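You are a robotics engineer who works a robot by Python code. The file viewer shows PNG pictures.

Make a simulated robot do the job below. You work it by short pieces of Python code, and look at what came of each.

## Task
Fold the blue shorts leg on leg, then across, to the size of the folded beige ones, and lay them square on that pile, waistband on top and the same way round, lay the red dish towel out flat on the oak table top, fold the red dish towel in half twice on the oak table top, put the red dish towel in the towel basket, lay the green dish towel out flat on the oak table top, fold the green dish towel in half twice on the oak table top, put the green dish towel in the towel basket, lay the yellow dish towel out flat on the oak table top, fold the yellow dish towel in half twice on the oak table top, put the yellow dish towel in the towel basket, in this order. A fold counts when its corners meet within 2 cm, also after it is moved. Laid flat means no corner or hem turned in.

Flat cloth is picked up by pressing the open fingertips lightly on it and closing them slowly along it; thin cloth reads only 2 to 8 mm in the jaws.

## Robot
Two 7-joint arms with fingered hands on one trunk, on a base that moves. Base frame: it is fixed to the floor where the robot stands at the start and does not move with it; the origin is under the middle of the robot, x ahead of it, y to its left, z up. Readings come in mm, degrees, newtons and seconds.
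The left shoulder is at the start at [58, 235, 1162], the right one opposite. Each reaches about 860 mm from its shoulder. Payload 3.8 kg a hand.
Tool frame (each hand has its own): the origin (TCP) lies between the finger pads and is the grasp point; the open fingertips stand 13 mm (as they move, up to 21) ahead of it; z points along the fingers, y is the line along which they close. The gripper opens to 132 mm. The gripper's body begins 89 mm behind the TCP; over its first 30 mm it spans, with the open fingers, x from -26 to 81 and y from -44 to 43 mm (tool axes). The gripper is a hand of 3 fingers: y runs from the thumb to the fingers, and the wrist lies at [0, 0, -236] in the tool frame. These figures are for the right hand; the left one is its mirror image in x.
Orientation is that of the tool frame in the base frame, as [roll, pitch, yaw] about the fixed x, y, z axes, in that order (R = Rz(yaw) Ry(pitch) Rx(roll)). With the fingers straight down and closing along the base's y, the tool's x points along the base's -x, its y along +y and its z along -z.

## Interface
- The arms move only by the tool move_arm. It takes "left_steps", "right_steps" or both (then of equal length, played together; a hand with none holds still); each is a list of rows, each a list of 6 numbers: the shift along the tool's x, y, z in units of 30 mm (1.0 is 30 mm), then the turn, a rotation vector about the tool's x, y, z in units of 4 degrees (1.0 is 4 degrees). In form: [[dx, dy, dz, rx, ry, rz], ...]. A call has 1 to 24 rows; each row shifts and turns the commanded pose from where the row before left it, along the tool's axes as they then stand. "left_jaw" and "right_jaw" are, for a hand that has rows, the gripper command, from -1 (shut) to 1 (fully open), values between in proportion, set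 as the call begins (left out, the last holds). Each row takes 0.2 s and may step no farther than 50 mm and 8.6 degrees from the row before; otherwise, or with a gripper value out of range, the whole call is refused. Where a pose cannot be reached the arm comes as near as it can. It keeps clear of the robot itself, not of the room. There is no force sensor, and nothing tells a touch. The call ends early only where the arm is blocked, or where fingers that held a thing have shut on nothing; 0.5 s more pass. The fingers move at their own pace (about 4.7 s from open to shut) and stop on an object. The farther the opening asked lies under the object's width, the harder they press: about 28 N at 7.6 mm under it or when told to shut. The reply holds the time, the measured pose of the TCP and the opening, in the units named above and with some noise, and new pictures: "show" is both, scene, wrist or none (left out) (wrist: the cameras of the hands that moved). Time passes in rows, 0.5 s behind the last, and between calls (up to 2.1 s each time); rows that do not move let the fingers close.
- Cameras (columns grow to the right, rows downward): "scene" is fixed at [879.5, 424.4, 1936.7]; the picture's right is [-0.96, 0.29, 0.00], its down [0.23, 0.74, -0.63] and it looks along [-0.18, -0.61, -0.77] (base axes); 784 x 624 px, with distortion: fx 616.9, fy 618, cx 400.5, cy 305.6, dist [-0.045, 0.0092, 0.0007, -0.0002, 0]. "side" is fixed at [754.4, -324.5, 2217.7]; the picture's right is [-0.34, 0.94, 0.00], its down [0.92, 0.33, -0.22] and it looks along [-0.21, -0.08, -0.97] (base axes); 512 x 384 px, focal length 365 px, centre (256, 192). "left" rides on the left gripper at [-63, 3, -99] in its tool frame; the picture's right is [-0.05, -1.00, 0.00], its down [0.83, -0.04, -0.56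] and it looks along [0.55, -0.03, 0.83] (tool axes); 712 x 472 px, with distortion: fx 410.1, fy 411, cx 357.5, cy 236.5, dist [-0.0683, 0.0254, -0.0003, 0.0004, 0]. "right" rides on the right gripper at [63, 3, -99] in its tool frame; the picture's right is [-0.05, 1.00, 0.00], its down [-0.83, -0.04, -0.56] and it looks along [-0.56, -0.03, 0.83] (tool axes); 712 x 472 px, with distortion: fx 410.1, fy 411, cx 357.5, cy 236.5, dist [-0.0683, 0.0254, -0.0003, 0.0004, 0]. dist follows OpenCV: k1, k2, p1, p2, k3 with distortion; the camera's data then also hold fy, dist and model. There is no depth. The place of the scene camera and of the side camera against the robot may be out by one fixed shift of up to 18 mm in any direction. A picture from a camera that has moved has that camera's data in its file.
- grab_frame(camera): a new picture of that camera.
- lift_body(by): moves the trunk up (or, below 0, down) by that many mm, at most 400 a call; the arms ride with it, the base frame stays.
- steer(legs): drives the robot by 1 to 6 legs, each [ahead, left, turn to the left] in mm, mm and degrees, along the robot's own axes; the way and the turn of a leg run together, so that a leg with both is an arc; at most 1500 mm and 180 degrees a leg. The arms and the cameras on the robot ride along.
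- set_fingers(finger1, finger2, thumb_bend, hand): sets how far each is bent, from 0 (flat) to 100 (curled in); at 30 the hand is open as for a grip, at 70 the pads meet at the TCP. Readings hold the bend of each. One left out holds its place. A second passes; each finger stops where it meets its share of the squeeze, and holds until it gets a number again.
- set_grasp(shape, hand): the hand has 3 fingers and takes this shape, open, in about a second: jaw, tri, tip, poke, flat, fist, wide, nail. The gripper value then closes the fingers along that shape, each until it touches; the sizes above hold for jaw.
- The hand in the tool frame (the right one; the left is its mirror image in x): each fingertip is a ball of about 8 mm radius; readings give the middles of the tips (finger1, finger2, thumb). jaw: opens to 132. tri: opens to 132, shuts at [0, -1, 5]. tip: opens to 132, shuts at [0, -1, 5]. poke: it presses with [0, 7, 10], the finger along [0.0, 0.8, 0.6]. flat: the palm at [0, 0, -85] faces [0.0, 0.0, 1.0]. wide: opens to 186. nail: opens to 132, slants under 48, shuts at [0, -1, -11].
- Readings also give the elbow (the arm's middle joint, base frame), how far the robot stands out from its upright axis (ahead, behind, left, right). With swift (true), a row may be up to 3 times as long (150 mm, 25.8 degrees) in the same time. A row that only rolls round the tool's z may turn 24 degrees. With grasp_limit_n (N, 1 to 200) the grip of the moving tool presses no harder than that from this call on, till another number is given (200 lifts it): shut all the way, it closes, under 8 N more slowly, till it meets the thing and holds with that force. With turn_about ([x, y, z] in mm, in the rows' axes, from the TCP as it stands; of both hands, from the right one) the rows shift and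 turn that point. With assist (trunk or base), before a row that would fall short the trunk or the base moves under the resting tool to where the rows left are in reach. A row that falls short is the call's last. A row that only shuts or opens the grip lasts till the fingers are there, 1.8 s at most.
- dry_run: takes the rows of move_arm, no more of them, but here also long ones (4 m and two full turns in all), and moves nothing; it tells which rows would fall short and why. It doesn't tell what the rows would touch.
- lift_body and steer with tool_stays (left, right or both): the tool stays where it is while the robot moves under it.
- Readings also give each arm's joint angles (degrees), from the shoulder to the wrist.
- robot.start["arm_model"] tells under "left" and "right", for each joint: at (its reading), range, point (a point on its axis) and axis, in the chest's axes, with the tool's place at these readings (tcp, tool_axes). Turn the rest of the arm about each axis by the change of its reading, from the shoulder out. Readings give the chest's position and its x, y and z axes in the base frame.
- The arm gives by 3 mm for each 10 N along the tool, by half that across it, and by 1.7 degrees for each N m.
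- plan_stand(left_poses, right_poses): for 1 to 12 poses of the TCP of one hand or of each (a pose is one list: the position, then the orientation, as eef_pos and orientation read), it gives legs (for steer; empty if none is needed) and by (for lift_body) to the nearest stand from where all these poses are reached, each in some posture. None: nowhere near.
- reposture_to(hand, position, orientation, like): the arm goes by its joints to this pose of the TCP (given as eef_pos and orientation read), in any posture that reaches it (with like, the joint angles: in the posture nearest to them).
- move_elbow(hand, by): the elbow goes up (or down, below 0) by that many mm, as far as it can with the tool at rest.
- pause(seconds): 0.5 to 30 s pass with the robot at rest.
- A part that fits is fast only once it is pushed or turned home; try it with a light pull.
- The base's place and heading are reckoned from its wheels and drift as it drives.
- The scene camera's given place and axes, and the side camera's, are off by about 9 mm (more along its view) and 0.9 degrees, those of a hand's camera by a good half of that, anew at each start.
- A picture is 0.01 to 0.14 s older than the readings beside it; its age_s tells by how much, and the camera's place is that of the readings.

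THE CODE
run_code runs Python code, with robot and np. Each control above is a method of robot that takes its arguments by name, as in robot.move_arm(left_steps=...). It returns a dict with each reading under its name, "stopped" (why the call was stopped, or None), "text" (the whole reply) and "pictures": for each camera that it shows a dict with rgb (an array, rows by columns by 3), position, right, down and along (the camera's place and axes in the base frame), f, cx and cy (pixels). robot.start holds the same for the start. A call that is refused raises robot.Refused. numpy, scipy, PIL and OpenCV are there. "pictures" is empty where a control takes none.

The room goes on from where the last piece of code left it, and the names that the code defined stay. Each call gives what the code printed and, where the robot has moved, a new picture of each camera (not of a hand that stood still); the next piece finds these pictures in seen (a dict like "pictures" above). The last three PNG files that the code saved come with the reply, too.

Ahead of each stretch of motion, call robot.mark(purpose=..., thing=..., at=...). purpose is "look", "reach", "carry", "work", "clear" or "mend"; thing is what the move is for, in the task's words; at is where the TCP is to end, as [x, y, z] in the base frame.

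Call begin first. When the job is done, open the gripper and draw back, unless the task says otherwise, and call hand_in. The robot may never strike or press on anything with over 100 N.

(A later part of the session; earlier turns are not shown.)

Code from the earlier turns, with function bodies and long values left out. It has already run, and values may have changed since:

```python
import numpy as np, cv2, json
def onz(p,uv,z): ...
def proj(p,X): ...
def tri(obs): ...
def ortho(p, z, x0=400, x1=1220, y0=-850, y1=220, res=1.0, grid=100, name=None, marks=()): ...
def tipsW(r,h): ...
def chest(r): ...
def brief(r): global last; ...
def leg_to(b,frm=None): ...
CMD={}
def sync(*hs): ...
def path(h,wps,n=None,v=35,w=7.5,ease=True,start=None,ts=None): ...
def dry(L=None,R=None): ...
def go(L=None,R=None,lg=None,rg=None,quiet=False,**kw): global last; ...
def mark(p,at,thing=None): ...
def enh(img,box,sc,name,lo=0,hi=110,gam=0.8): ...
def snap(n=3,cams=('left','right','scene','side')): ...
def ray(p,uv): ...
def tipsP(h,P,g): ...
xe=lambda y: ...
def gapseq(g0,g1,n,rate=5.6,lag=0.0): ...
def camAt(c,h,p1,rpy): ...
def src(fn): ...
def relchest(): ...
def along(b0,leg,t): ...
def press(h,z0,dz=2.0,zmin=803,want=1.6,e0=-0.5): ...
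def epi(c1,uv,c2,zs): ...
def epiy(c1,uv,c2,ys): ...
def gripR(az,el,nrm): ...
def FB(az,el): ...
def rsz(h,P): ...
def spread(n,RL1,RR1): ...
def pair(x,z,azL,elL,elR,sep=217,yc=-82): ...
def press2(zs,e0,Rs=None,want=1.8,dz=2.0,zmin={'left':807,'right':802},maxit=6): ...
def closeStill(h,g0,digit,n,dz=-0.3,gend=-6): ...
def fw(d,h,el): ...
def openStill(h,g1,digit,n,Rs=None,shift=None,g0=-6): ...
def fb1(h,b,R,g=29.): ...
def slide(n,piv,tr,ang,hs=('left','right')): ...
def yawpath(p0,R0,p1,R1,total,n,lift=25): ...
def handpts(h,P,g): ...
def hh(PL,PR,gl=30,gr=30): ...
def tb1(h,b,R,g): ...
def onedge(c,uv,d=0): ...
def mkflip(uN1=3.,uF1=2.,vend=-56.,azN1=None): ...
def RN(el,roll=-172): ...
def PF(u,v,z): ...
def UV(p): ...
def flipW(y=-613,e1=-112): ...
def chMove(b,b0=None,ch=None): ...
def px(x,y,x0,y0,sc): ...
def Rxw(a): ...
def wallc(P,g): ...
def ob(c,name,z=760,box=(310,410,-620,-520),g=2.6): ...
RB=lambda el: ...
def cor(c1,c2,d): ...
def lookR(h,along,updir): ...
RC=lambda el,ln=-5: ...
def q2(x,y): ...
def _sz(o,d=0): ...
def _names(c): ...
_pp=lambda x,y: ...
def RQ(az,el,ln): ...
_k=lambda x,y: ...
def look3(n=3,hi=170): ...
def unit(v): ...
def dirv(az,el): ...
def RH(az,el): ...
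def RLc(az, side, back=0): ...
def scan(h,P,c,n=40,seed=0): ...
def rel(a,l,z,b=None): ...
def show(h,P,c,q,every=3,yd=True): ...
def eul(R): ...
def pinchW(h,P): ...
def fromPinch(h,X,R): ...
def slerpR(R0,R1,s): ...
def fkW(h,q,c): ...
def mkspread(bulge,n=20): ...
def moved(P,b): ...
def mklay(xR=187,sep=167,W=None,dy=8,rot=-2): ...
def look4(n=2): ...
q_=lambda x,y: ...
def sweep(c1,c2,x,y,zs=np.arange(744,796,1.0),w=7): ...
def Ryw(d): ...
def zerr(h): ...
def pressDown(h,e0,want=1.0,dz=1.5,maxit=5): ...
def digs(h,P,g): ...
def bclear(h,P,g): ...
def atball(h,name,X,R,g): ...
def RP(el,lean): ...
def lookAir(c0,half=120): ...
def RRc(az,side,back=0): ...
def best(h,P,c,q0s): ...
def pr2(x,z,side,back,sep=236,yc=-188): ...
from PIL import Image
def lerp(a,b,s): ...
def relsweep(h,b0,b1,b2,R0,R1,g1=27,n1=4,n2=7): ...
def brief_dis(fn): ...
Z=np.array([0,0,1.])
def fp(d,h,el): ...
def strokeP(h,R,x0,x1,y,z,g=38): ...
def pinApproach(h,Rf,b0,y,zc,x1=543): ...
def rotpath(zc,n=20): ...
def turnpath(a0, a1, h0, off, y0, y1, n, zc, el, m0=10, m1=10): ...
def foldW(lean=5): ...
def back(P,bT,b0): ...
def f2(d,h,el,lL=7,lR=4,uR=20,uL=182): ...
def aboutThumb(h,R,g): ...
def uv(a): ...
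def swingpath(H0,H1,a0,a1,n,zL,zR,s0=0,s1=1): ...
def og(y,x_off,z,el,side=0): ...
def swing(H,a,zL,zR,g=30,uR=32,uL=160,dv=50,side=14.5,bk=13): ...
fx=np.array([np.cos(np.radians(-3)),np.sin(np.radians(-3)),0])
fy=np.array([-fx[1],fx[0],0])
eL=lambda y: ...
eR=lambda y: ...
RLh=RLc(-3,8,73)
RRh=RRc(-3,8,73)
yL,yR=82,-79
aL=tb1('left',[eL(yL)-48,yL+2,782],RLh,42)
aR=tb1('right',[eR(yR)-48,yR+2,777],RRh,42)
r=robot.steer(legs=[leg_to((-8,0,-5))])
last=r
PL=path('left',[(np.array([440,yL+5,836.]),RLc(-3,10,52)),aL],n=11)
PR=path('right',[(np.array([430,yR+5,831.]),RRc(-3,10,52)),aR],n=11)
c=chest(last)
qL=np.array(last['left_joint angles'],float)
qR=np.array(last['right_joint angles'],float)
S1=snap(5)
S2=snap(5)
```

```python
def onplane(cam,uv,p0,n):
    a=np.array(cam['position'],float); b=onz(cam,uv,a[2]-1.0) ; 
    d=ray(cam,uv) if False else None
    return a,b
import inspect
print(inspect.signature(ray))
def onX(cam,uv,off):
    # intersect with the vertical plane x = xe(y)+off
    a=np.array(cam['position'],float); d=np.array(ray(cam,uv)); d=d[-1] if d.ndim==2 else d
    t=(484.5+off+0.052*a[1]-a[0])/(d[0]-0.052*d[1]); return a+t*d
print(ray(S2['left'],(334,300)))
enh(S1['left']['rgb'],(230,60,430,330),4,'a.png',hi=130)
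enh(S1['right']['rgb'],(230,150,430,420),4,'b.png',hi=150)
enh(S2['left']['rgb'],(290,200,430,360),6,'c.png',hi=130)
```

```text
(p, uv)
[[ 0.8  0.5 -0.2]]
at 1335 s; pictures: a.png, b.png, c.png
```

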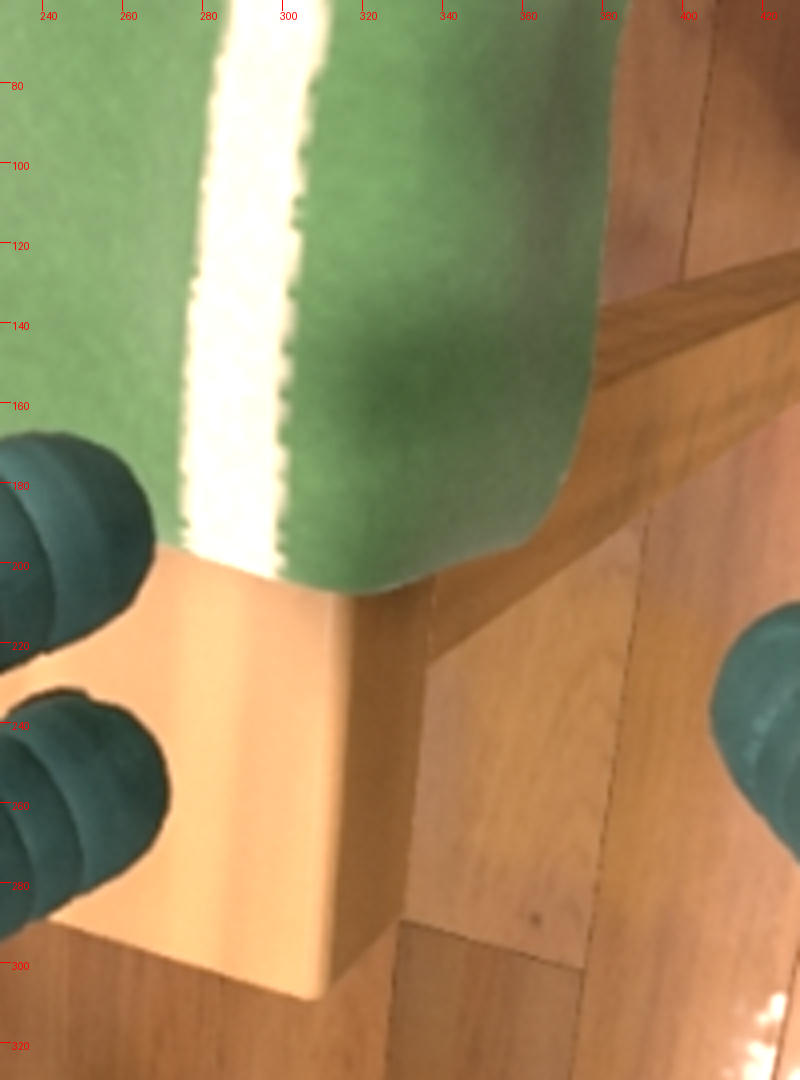

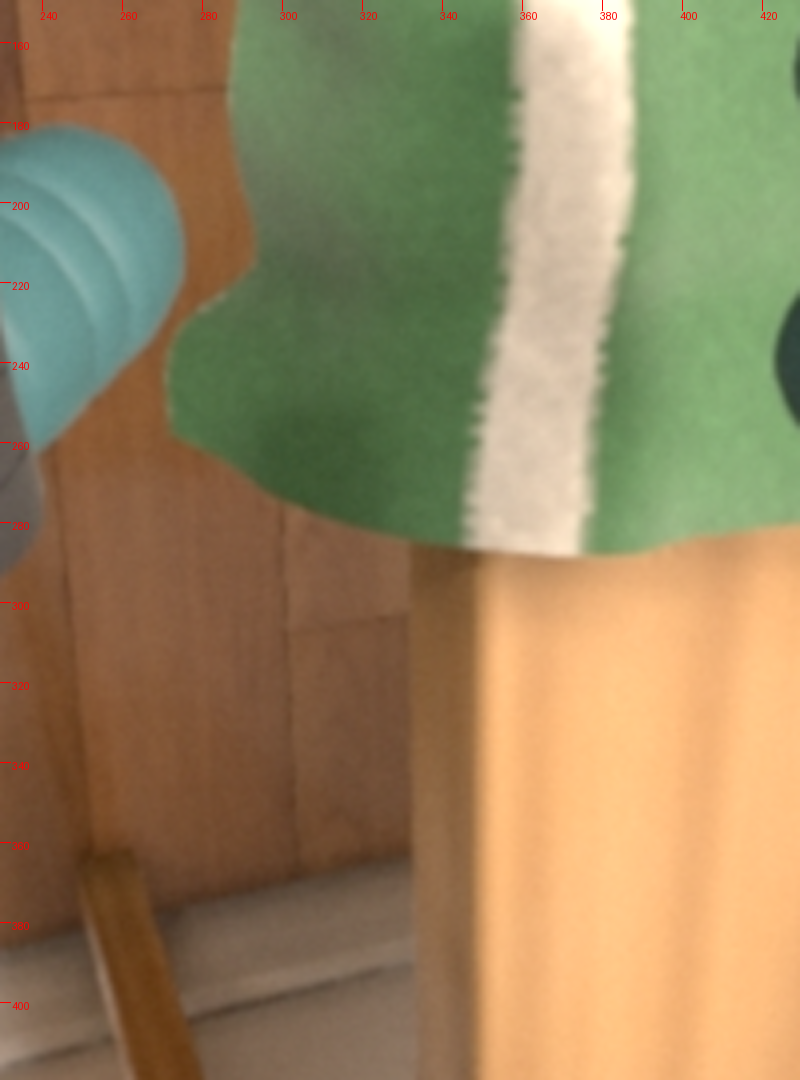

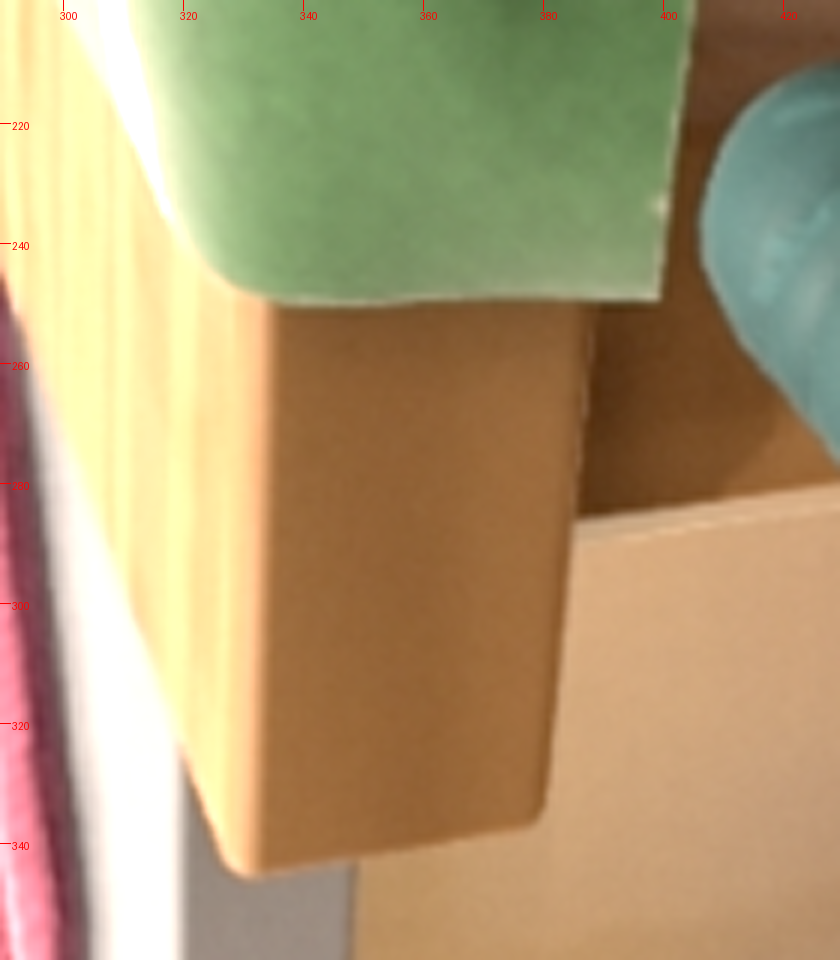

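```python
print('tab top',tri([(S1['left'],(310,309)),(S2['left'],(330,346))]))
print('tab bot',tri([(S1['left'],(329,290)),(S2['left'],(380,337))]))
print('flap corner L',tri([(S1['left'],(361,195)),(S2['left'],(399.5,249.5))]))
print('flap corner R',tri([(S1['right'],(272,258)),(S2['right'],(278,225))]))
def edgefit(obs):
    # a line x=xe(y)+off at height z seen in several pictures
    from scipy.optimize import least_squares
    def res(p):
        return [onX(c,uv_,p[0])[2]-p[1] for c,uv_ in obs]
    s=least_squares(res,[5,800]); return s.x,s.fun
print('R top',edgefit([(S1['right'],(349.5,300)),(S1['right'],(349.5,400)),(S2['right'],(351,240)),(S2['right'],(354,310))]))
print('R bot',edgefit([(S1['right'],(332.5,300)),(S1['right'],(333,400)),(S2['right'],(295,240)),(S2['right'],(302,310))]))
print('L top',edgefit([(S1['left'],(316,220)),(S1['left'],(312,290)),(S2['left'],(334,260)),(S2['left'],(332,330))]))
print('L bot',edgefit([(S1['left'],(337,215)),(S1['left'],(331,280)),(S2['left'],(387,260)),(S2['left'],(381,325))]))
for off in(-16,-10,-4,2):
    print(off,onX(S2['left'],(405,190),off),onX(S2['left'],(414,130),off),onX(S2['right'],(262,168),off),onX(S2['right'],(253,140),off))
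print(onz(S2['left'],(322,244),808),onz(S1['left'],(298,204),808),onz(S1['right'],(375,288),803))
```

```text
tab top (array([499.1, 158.3, 800.8]), [0.24495955243290082, 0.24495955243285364])
tab bot (array([501. , 160.1, 774.7]), [0.23913467181413323, 0.2391346718141637])
flap corner L (array([484.3, 104.1, 776. ]), [0.22268607389766956, 0.22268607389768103])
flap corner R (array([450. , -86.6, 777.7]), [0.09788620774414362, 0.09788620774412964])
R top (array([  2.1, 791. ]), array([ 1. , -0.9,  0.1, -0.1]))
R bot (array([  0.8, 766.2]), array([ 2.6, -2.5,  0.2, -0.3]))
L top (array([  6.4, 800.1]), array([ 0.1, -0.1,  0. , -0. ]))
L bot (array([  6.7, 775.5]), array([-0.6,  0.6,  0.1, -0.1]))
-16 [472.4  75.5 781.3] [471.3  54.6 780.4] [464.7 -72.6 765.7] [465.2 -62.9 763.7]
-10 [478.5  77.4 778.5] [477.4  55.5 777.5] [470.6 -74.9 762. ] [471.1 -64.6 759.8]
-4 [484.6  79.3 775.6] [483.4  56.4 774.5] [476.5 -77.1 758.2] [477.  -66.3 755.9]
2 [490.7  81.2 772.7] [489.5  57.3 771.6] [482.4 -79.3 754.4] [483.  -68.1 752.1]
[485.8  99.3 808. ] [501.6 103.  808. ] [489.5 -99.2 803. ]
at 1335 s; pictures: none, as the robot has not moved
```

```python
from PIL import ImageDraw
for h,nm in(('left','a.png'),('right','b.png')):
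    T=tipsW(last,h); cam_=S2[h]
    im=Image.fromarray(np.clip(cam_['rgb']*1.8,0,255).astype('uint8')).crop((180,110,530,330)).resize((1050,660),Image.BICUBIC); d=ImageDraw.Draw(im)
    for t in T:
        uv_=np.array(proj(cam_,t)).ravel(); dist=np.dot(t-np.array(cam_['position']),np.array(cam_['along'])); r_=8*410/dist*3
        x,y=(uv_[0]+.5-180)*3,(uv_[1]+.5-110)*3; d.ellipse([x-r_,y-r_,x+r_,y+r_],outline=(255,0,0),width=2)
    im.save(nm)
```

```text
at 1335 s; pictures: a.png, b.png
```

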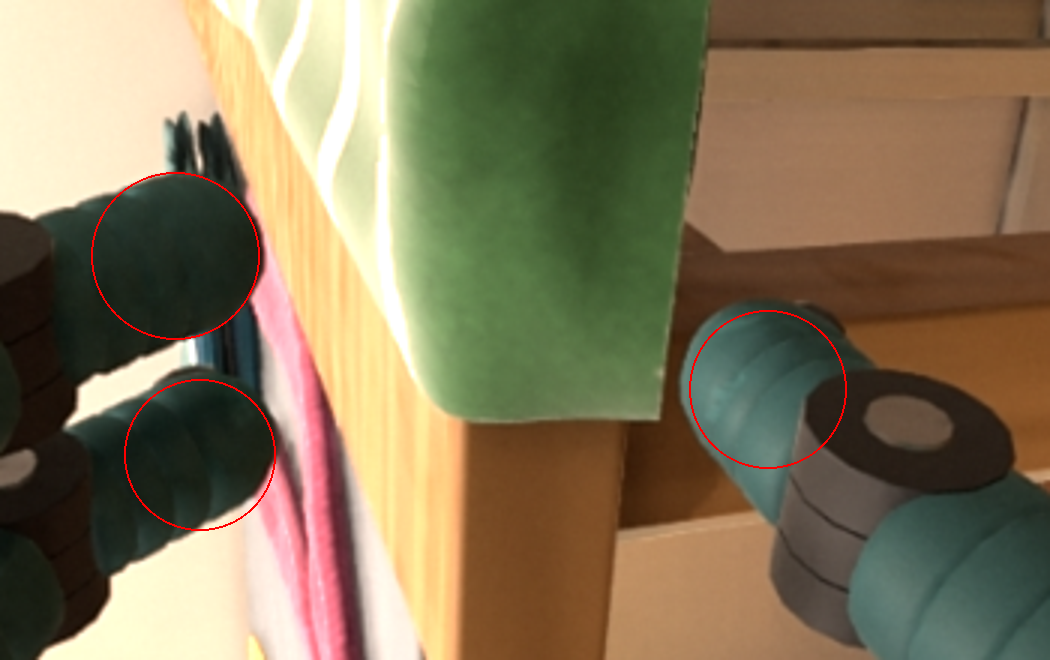

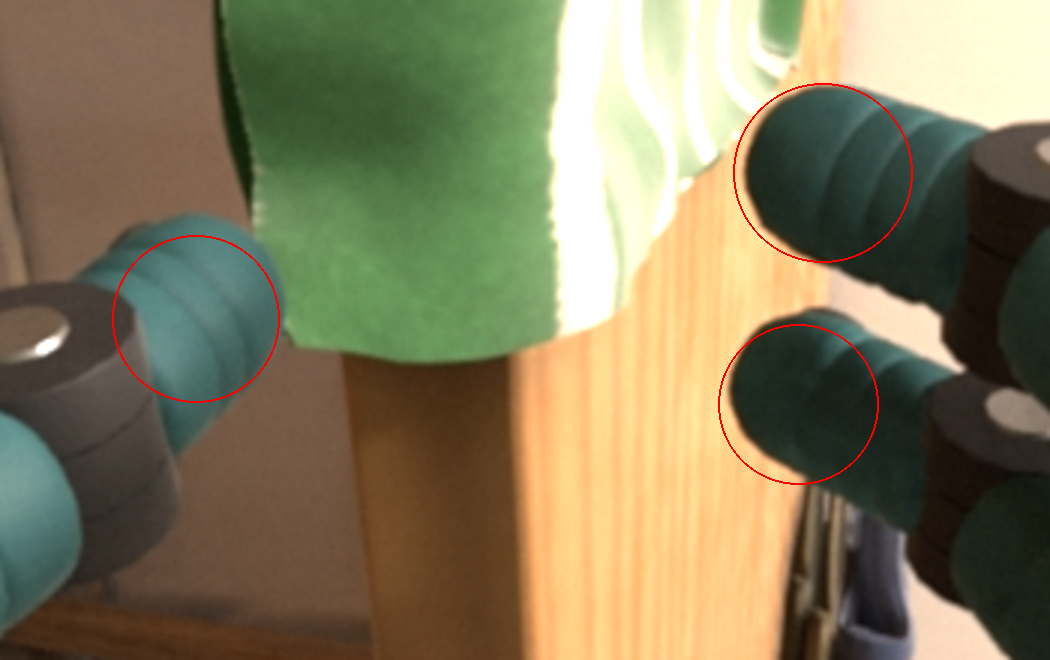

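```python
yL,yR=84,-71
EL_=xe(yL)+6.5; ER_=xe(yR)+2
ptsL=[(-36,761),(-18,759),(-1,760),(-3,763),(-13,767),(-23,777),(-25,790),(-15,796)]
ptsR=[(-38,749),(-18,746),(1,747),(-1,753),(-13,757),(-25,767),(-30,780),(-23,786)]
ns=[4,2,2,1,2,2,2,2]
def seq(h,b0,pts,ns,E,y,R,g0,g1):
    B=[];p=np.array(b0,float)
    for (dx,z),n in zip(pts,ns):
        q=np.array([E+dx,y,z]); B+=[lerp(p,q,(i+1)/n) for i in range(n)]; p=q
    gs=gapseq(g0,g1,len(B),lag=0.3)
    return [tb1(h,b,R,g) for b,g in zip(B,gs)]
PL=seq('left',tipsW(last,'left')[2],ptsL,ns,EL_,yL,RLh,42,58); PR=seq('right',tipsW(last,'right')[2],ptsR,ns,ER_,yR,RRh,41,58)
print(rsz('left',PL),hh(PL,PR,58,58))
print([tipsP('right',p,58)[:,[0,2]].round(0).tolist() for p in PR[5:9]])
if dry(PL,PR):
    go(PL[:8],PR[:8],lg=58,rg=58)
    S=snap(4,('left','right'))
    enh(S['left']['rgb'],(200,60,560,340),3,'a.png',hi=130)
    enh(S['right']['rgb'],(150,60,510,340),3,'b.png',hi=150)
```

```text
([4, 5, 5, 6, 9, 9, 9, 9, 4, 5, 5, 7, 7, 7, 7, 6, 6], [0.0, 0.0, 0.0, 0.0, 0.0, 0.0, 0.0, 0.0, 0.0, 0.0, 0.0, 0.0, 0.0, 0.0, 0.0, 0.0, 0.0]) [18, 17, 16, 16, 15, 15, 15, 15, 15, 15, 15, 15, 15, 15, 16, 16, 16]
[[[486.0, 817.0], [488.0, 816.0], [464.0, 746.0]], [[495.0, 818.0], [497.0, 817.0], [474.0, 746.0]], [[505.0, 818.0], [507.0, 817.0], [483.0, 747.0]], [[503.0, 824.0], [505.0, 823.0], [481.0, 753.0]]]
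every row is in reach
t 1337.3 stopped None base [-6.8, 3.6, -4.8] chest [5.7, -1.5, 1146.0] trunk [-442.0, 40.0]
  left [501.0, 83.9, 797.0] [106.9, 2.3, 79.4] gap 57.3 q [ 48.  49. -75. 119. -35. -74. 100.] el [248. 415. 947.]
  right [491.2, -71.9, 783.7] [107.0, -2.4, 94.7] gap 56.9 q [ 65.  35. -92. 109. -28. -82. 108.] el [ 256. -373.  960.]
  err left [ 0.1 -0.4 -0. ] [0.  0.  0.1] gap 57.3 tipz [830.6 830.6 759.5]
  err right [ 0.9  0.1 -0.3] [0.1 0.2 0.1] gap 56.9 tipz [817.1 816.3 746.6]
at 1337 s; pictures: scene, right, left, side, a.png, b.png
```

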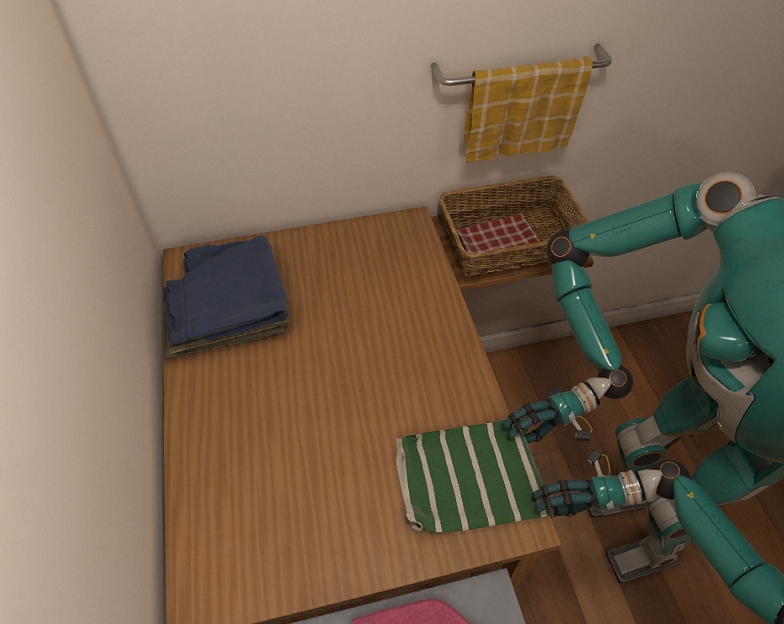

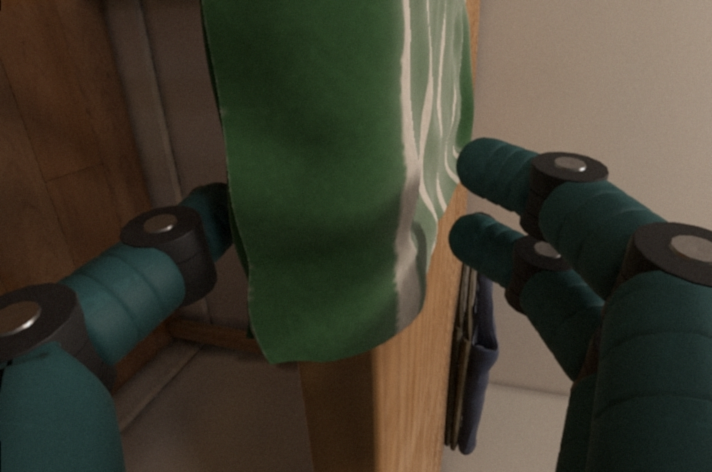

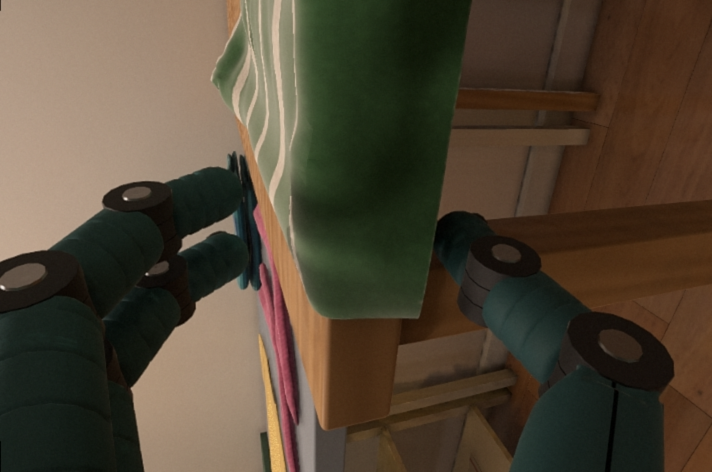

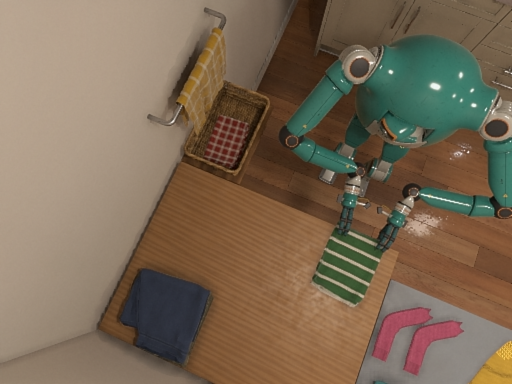

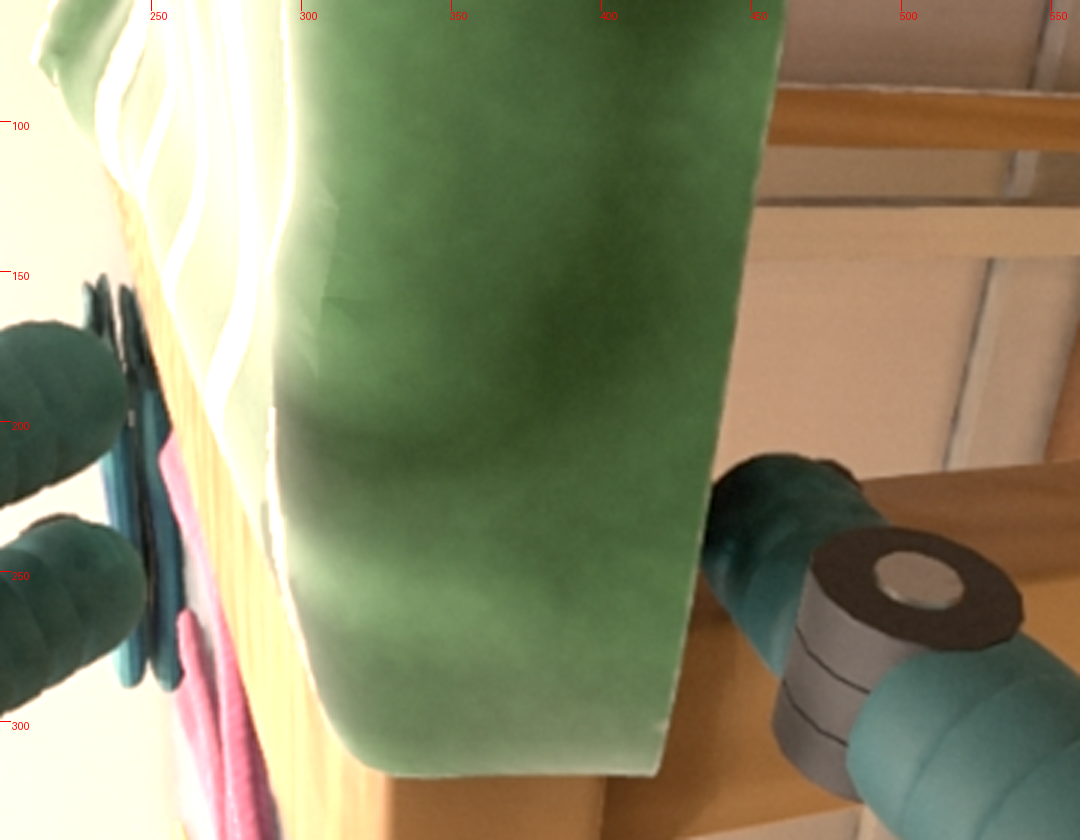

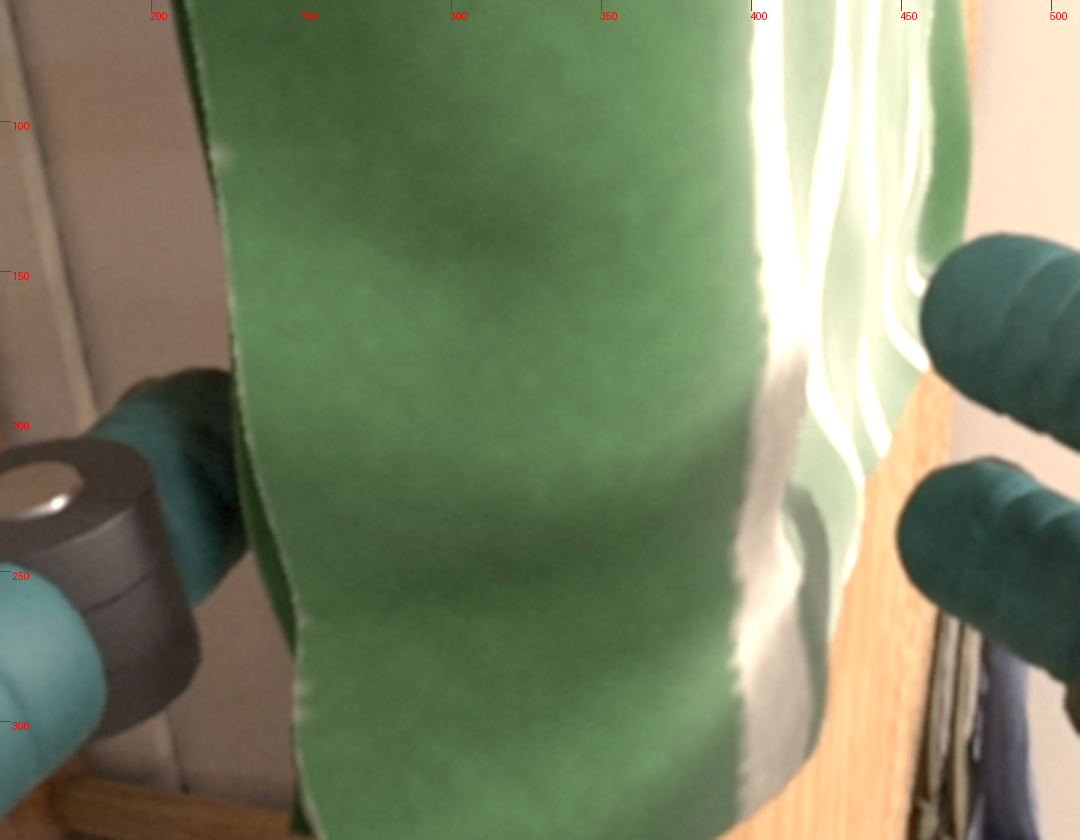

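```python
S3=S
print('L flap',edgefit([(S2['left'],(405,190)),(S2['left'],(408,170)),(S3['left'],(434,235)),(S3['left'],(438,210))]))
print('L corner',tri([(S2['left'],(399.5,249.5)),(S3['left'],(418,318))]))
print('R top corner',tri([(S2['right'],(278,225)),(S3['right'],(268,363))]))
print('R bot ply',edgefit([(S2['right'],(252,140)),(S3['right'],(231,230))]))
print('R bot corner',[onX(S3['right'],(246,337),o) for o in(-10,-20,-30)])
print('L bot',edgefit([(S2['left'],(387,260)),(S2['left'],(381,325)),(S3['left'],(400,330)),(S3['left'],(390,410))]))
print('R bot',edgefit([(S2['right'],(295,240)),(S2['right'],(302,310)),(S3['right'],(300,370)),(S3['right'],(313,460))]))
print('R top',edgefit([(S2['right'],(351,240)),(S2['right'],(354,310)),(S3['right'],(373,370)),(S3['right'],(377,460))]))
```

```text
L flap (array([-15.8, 781.1]), array([ 0.2, -0.2,  0. , -0. ]))
L corner (array([488. , 106.1, 774.2]), [0.030686973000552693, 0.030686973000718685])
R top corner (array([450.6, -86.8, 777.9]), [0.5693675454684471, 0.569367545468587])
R bot ply (array([ -1. , 753.6]), array([-0., -0.]))
R bot corner [array([ 469.3, -100.4,  758.6]), array([459.8, -90.2, 766.7]), array([450.3, -79.9, 774.7])]
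L bot (array([  2.7, 777.3]), array([ 0.1, -0.1,  0. , -0. ]))
R bot (array([ 49. , 739.7]), array([ 0.4, -0.4, -0.1,  0.1]))
R top (array([-28., 802.]), array([ 0.1, -0.1, -0.2,  0.2]))
at 1337 s; pictures: none, as the robot has not moved
```

```python
ptsL=[(-3,763),(-13,768),(-15,778),(-19,789),(-15,796)]
ptsR=[(-1,753),(-13,757),(-22,767),(-27,780),(-22,786)]
ns=[1,2,2,2,2]
PL=seq('left',tipsW(last,'left')[2],ptsL,ns,EL_,yL,RLh,58,58); PR=seq('right',tipsW(last,'right')[2],ptsR,ns,ER_,yR,RRh,58,58)
go(PL,PR)
S=snap(4,('left','right'))
enh(S['left']['rgb'],(200,60,560,380),3,'a.png',hi=130)
enh(S['right']['rgb'],(130,60,490,380),3,'b.png',hi=150)
```

```text
t 1339.5 stopped None base [-6.8, 3.6, -4.8] chest [5.5, -1.5, 1146.2] trunk [-442.0, 40.0]
  left [487.2, 84.8, 833.1] [106.9, 2.3, 79.3] gap 57.7 q [ 49.  51. -74. 127. -32. -78.  96.] el [251. 423. 957.]
  right [467.5, -71.4, 822.9] [107.1, -2.3, 94.8] gap 57.3 q [ 66.  37. -91. 119. -27. -88. 103.] el [ 257. -382.  968.]
  err left [0.3 0.5 0.1] [ 0.  0. -0.] gap 57.7 tipz [866.7 866.7 795.6]
  err right [ 0.2  0.6 -0.1] [-0.1  0.3  0.2] gap 57.3 tipz [856.2 855.5 785.8]
at 1339 s; pictures: scene, right, left, side, a.png, b.png
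```

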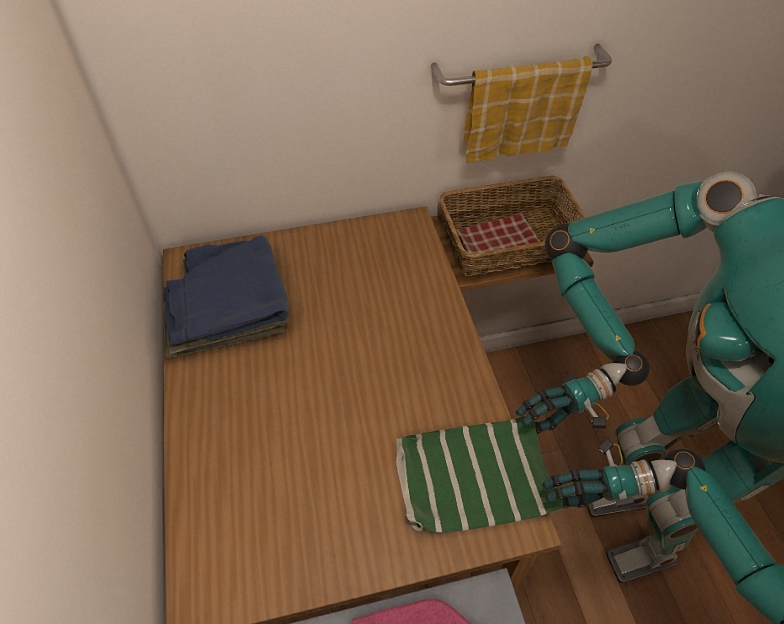

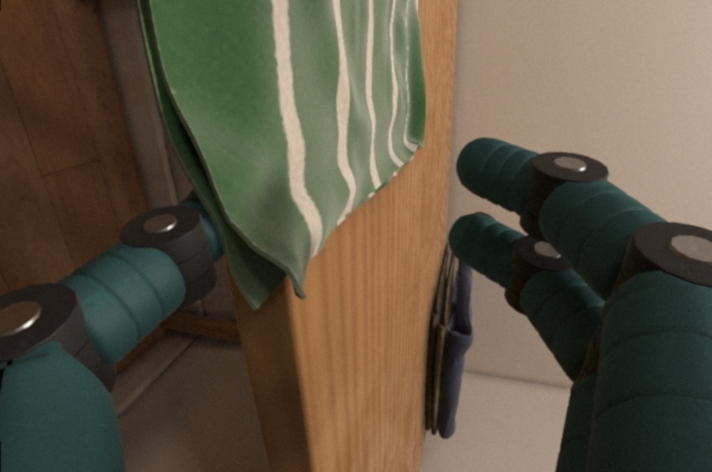

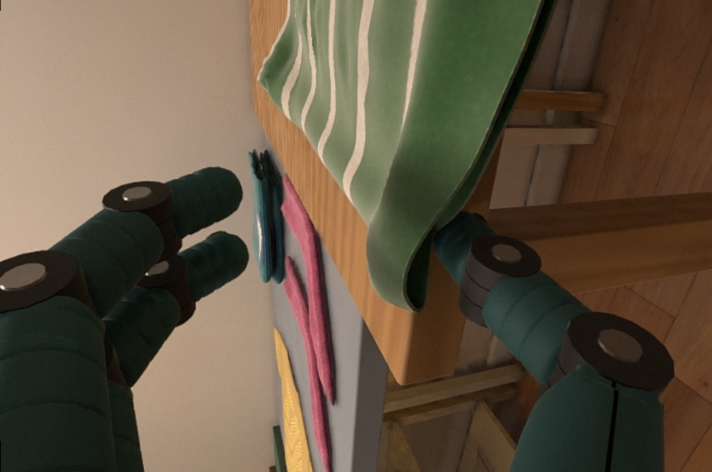

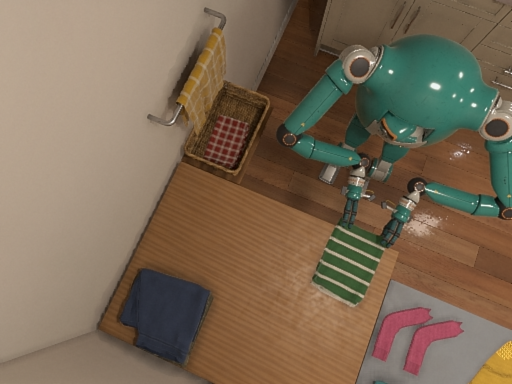

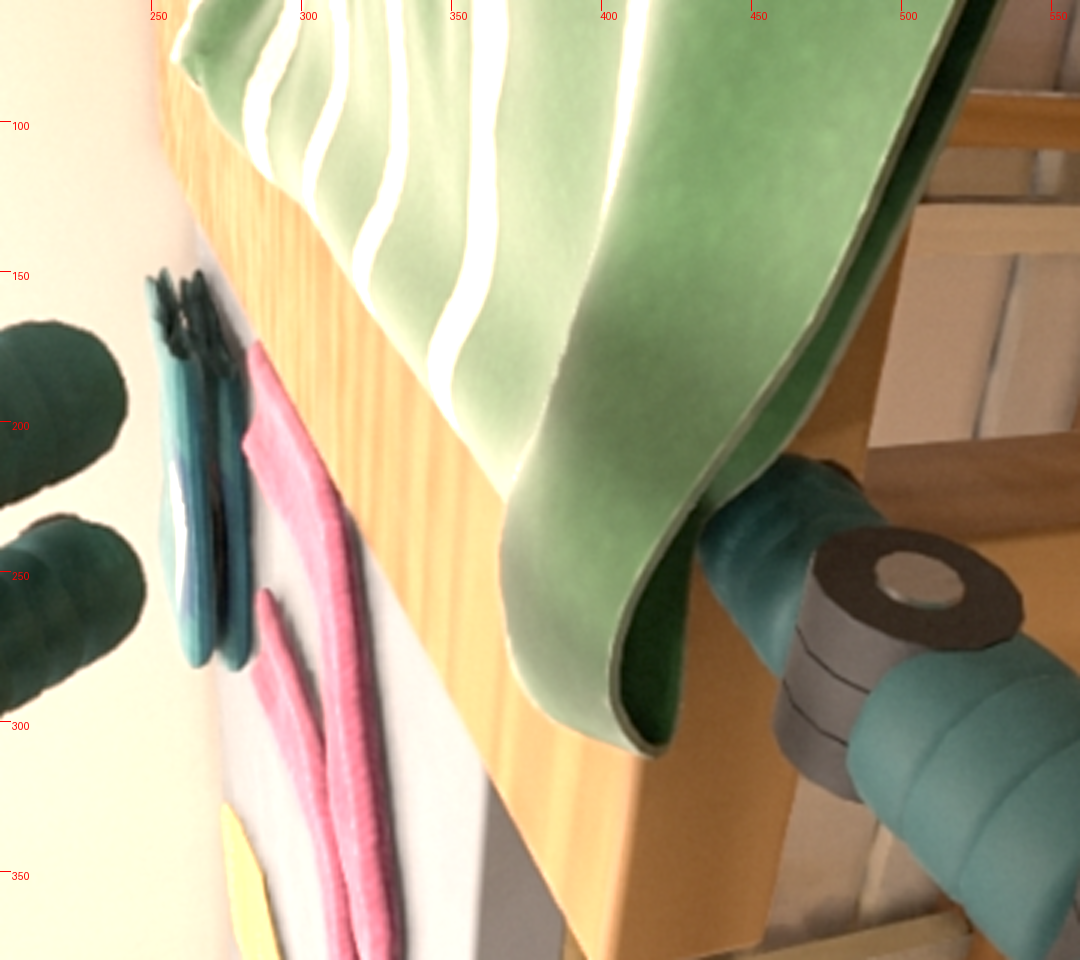

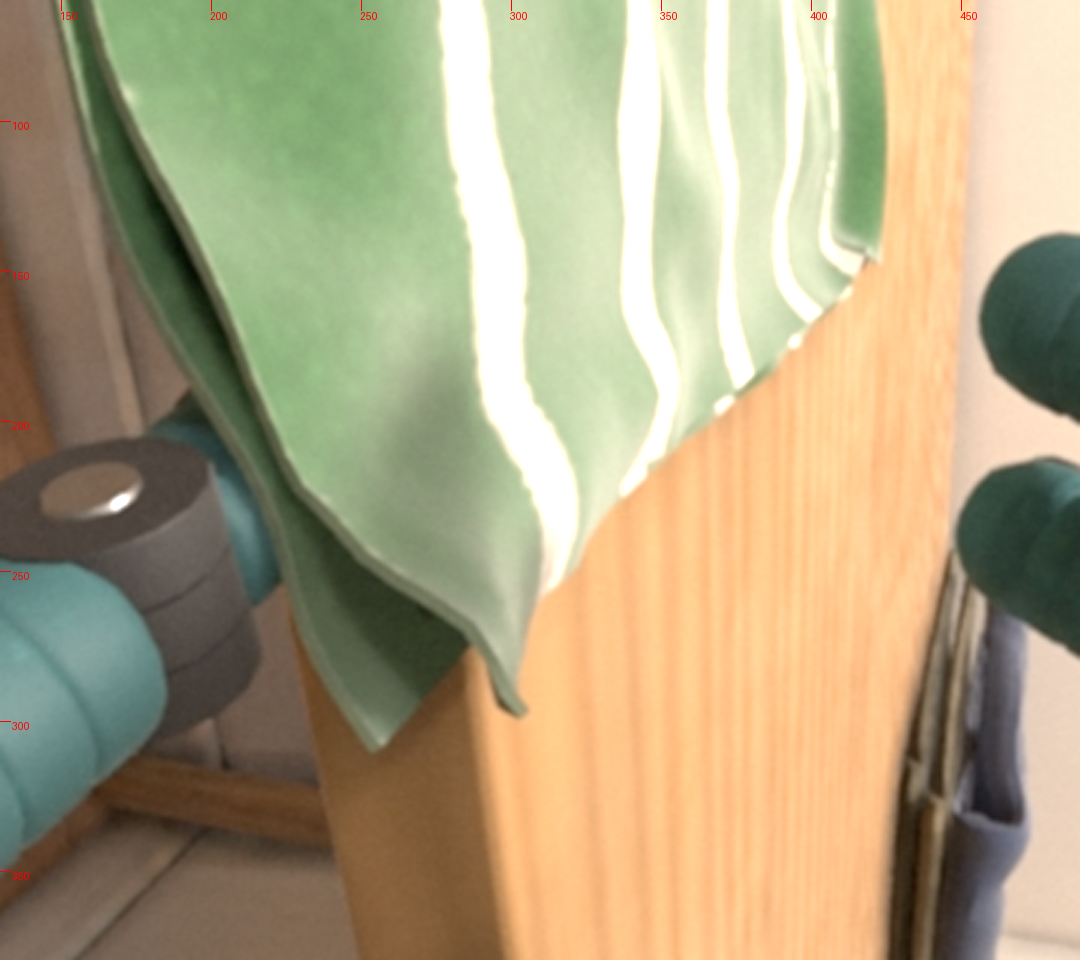

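```python
def onY(cam,uv,y):
    a=np.array(cam['position'],float); d=np.array(ray(cam,uv)).ravel(); return a+(y-a[1])/d[1]*d
print(tipsW(last,'left')[2],tipsW(last,'right')[2])
for uv_ in[(462,208),(445,224),(431,238),(429,260),(427,285),(418,311)]: print(uv_,onY(S['left'],uv_,84))
for uv_ in[(190,188),(205,208),(220,235),(226,260),(235,285),(255,310)]: print(uv_,onY(S['right'],uv_,-71))
ortho(snap(3,('side',))['side'],803,x0=420,x1=620,y0=-150,y1=170,res=0.3,grid=20,name='c.png')
```

```text
[480.   84.4 795.6] [460.3 -70.4 785.8]
(462, 208) [506.1  84.  779.4]
(445, 224) [492.2  84.  794.3]
(431, 238) [482.3  84.  804.7]
(429, 260) [468.5  84.  812.4]
(427, 285) [456.1  84.  819.2]
(418, 311) [446.3  84.  826.2]
(190, 188) [479.2 -71.  760.3]
(205, 208) [465.5 -71.  776.8]
(220, 235) [451.1 -71.  792.4]
(226, 260) [440.4 -71.  801.5]
(235, 285) [431.9 -71.  809.5]
(255, 310) [425.5 -71.  818.2]
at 1339 s; pictures: c.png
```

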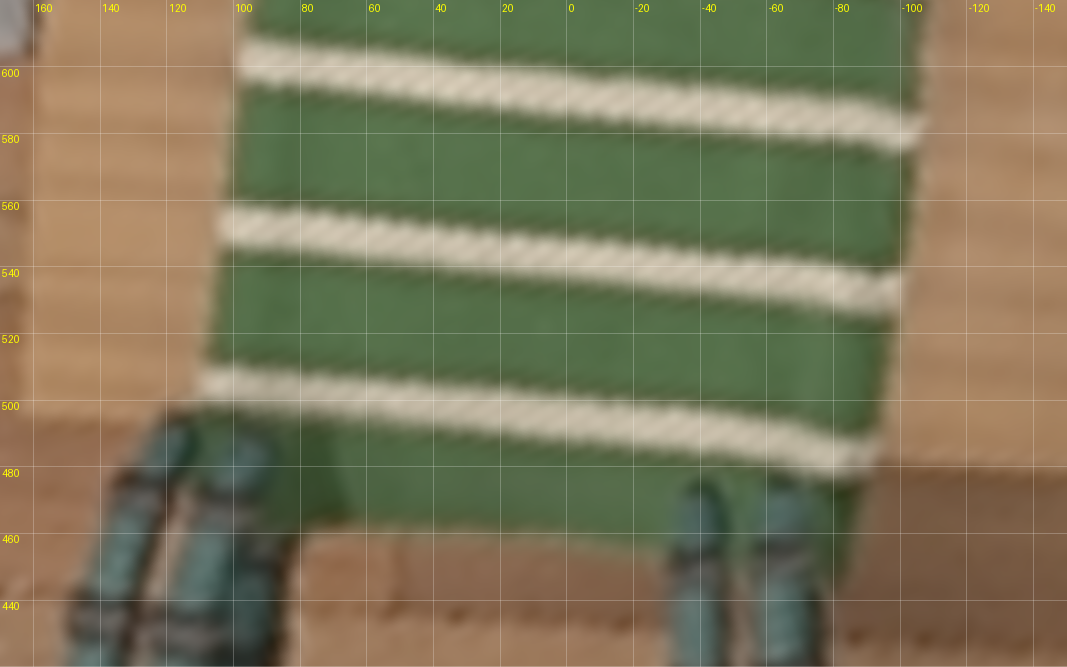

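```python
def closeSeq(h,b0,pts,ns,E,y,R,g0,n):
    B=[];p=np.array(b0,float)
    for (dx,z),k in zip(pts,ns):
        q=np.array([E+dx,y,z]); B+=[lerp(p,q,(i+1)/k) for i in range(k)]; p=q
    B+=[B[-1]]*(n-len(B))
    gs=gapseq(g0,-4,n,lag=0.3)
    return [tb1(h,b,R,g) for b,g in zip(B,gs)]
PL=closeSeq('left',tipsW(last,'left')[2],[(-13,804),(-8,809)],[2,2],EL_,yL,RLh,58,14)
PR=closeSeq('right',tipsW(last,'right')[2],[(-18,790),(-13,794)],[2,2],ER_,yR,RRh,58,14)
mark('work',PR[-1][0])
go(PL,PR,lg=-8,rg=-8)
print(last['left_fingertips'],last['right_fingertips'])
S=snap(5,('left','right'))
enh(S['left']['rgb'],(230,100,500,340),4,'a.png',hi=130)
enh(S['right']['rgb'],(210,80,480,320),4,'b.png',hi=150)
```

```text
t 1342.6 stopped None base [-6.8, 3.6, -4.8] chest [5.7, -1.5, 1145.9] trunk [-442.0, 40.0]
  left [484.2, 85.1, 815.8] [106.9, 2.3, 79.3] gap 0.0 q [ 47.  50. -74. 124. -34. -77.  97.] el [244. 421. 949.]
  right [468.2, -70.8, 801.3] [107.0, -2.3, 94.8] gap 0.0 q [ 64.  36. -92. 115. -29. -87. 105.] el [ 253. -378.  959.]
  err left [-0.7  0.3 -0.6] [ 0.  0. -0.] gap 0.0 tipz [819.8 818.4 809.6]
  err right [ 0.9  0.7 -0.1] [-0.   0.2  0.2] gap 0.0 tipz [803.9 805.1 794.5]
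[[-13.1, 5.6, 6.6], [12.3, 5.1, 6.2], [0.0, -5.1, 4.7]] [[12.2, 4.3, 6.7], [-11.7, 6.3, 6.0], [-0.4, -5.4, 5.7]]
at 1343 s; pictures: scene, right, left, side, a.png, b.png
```

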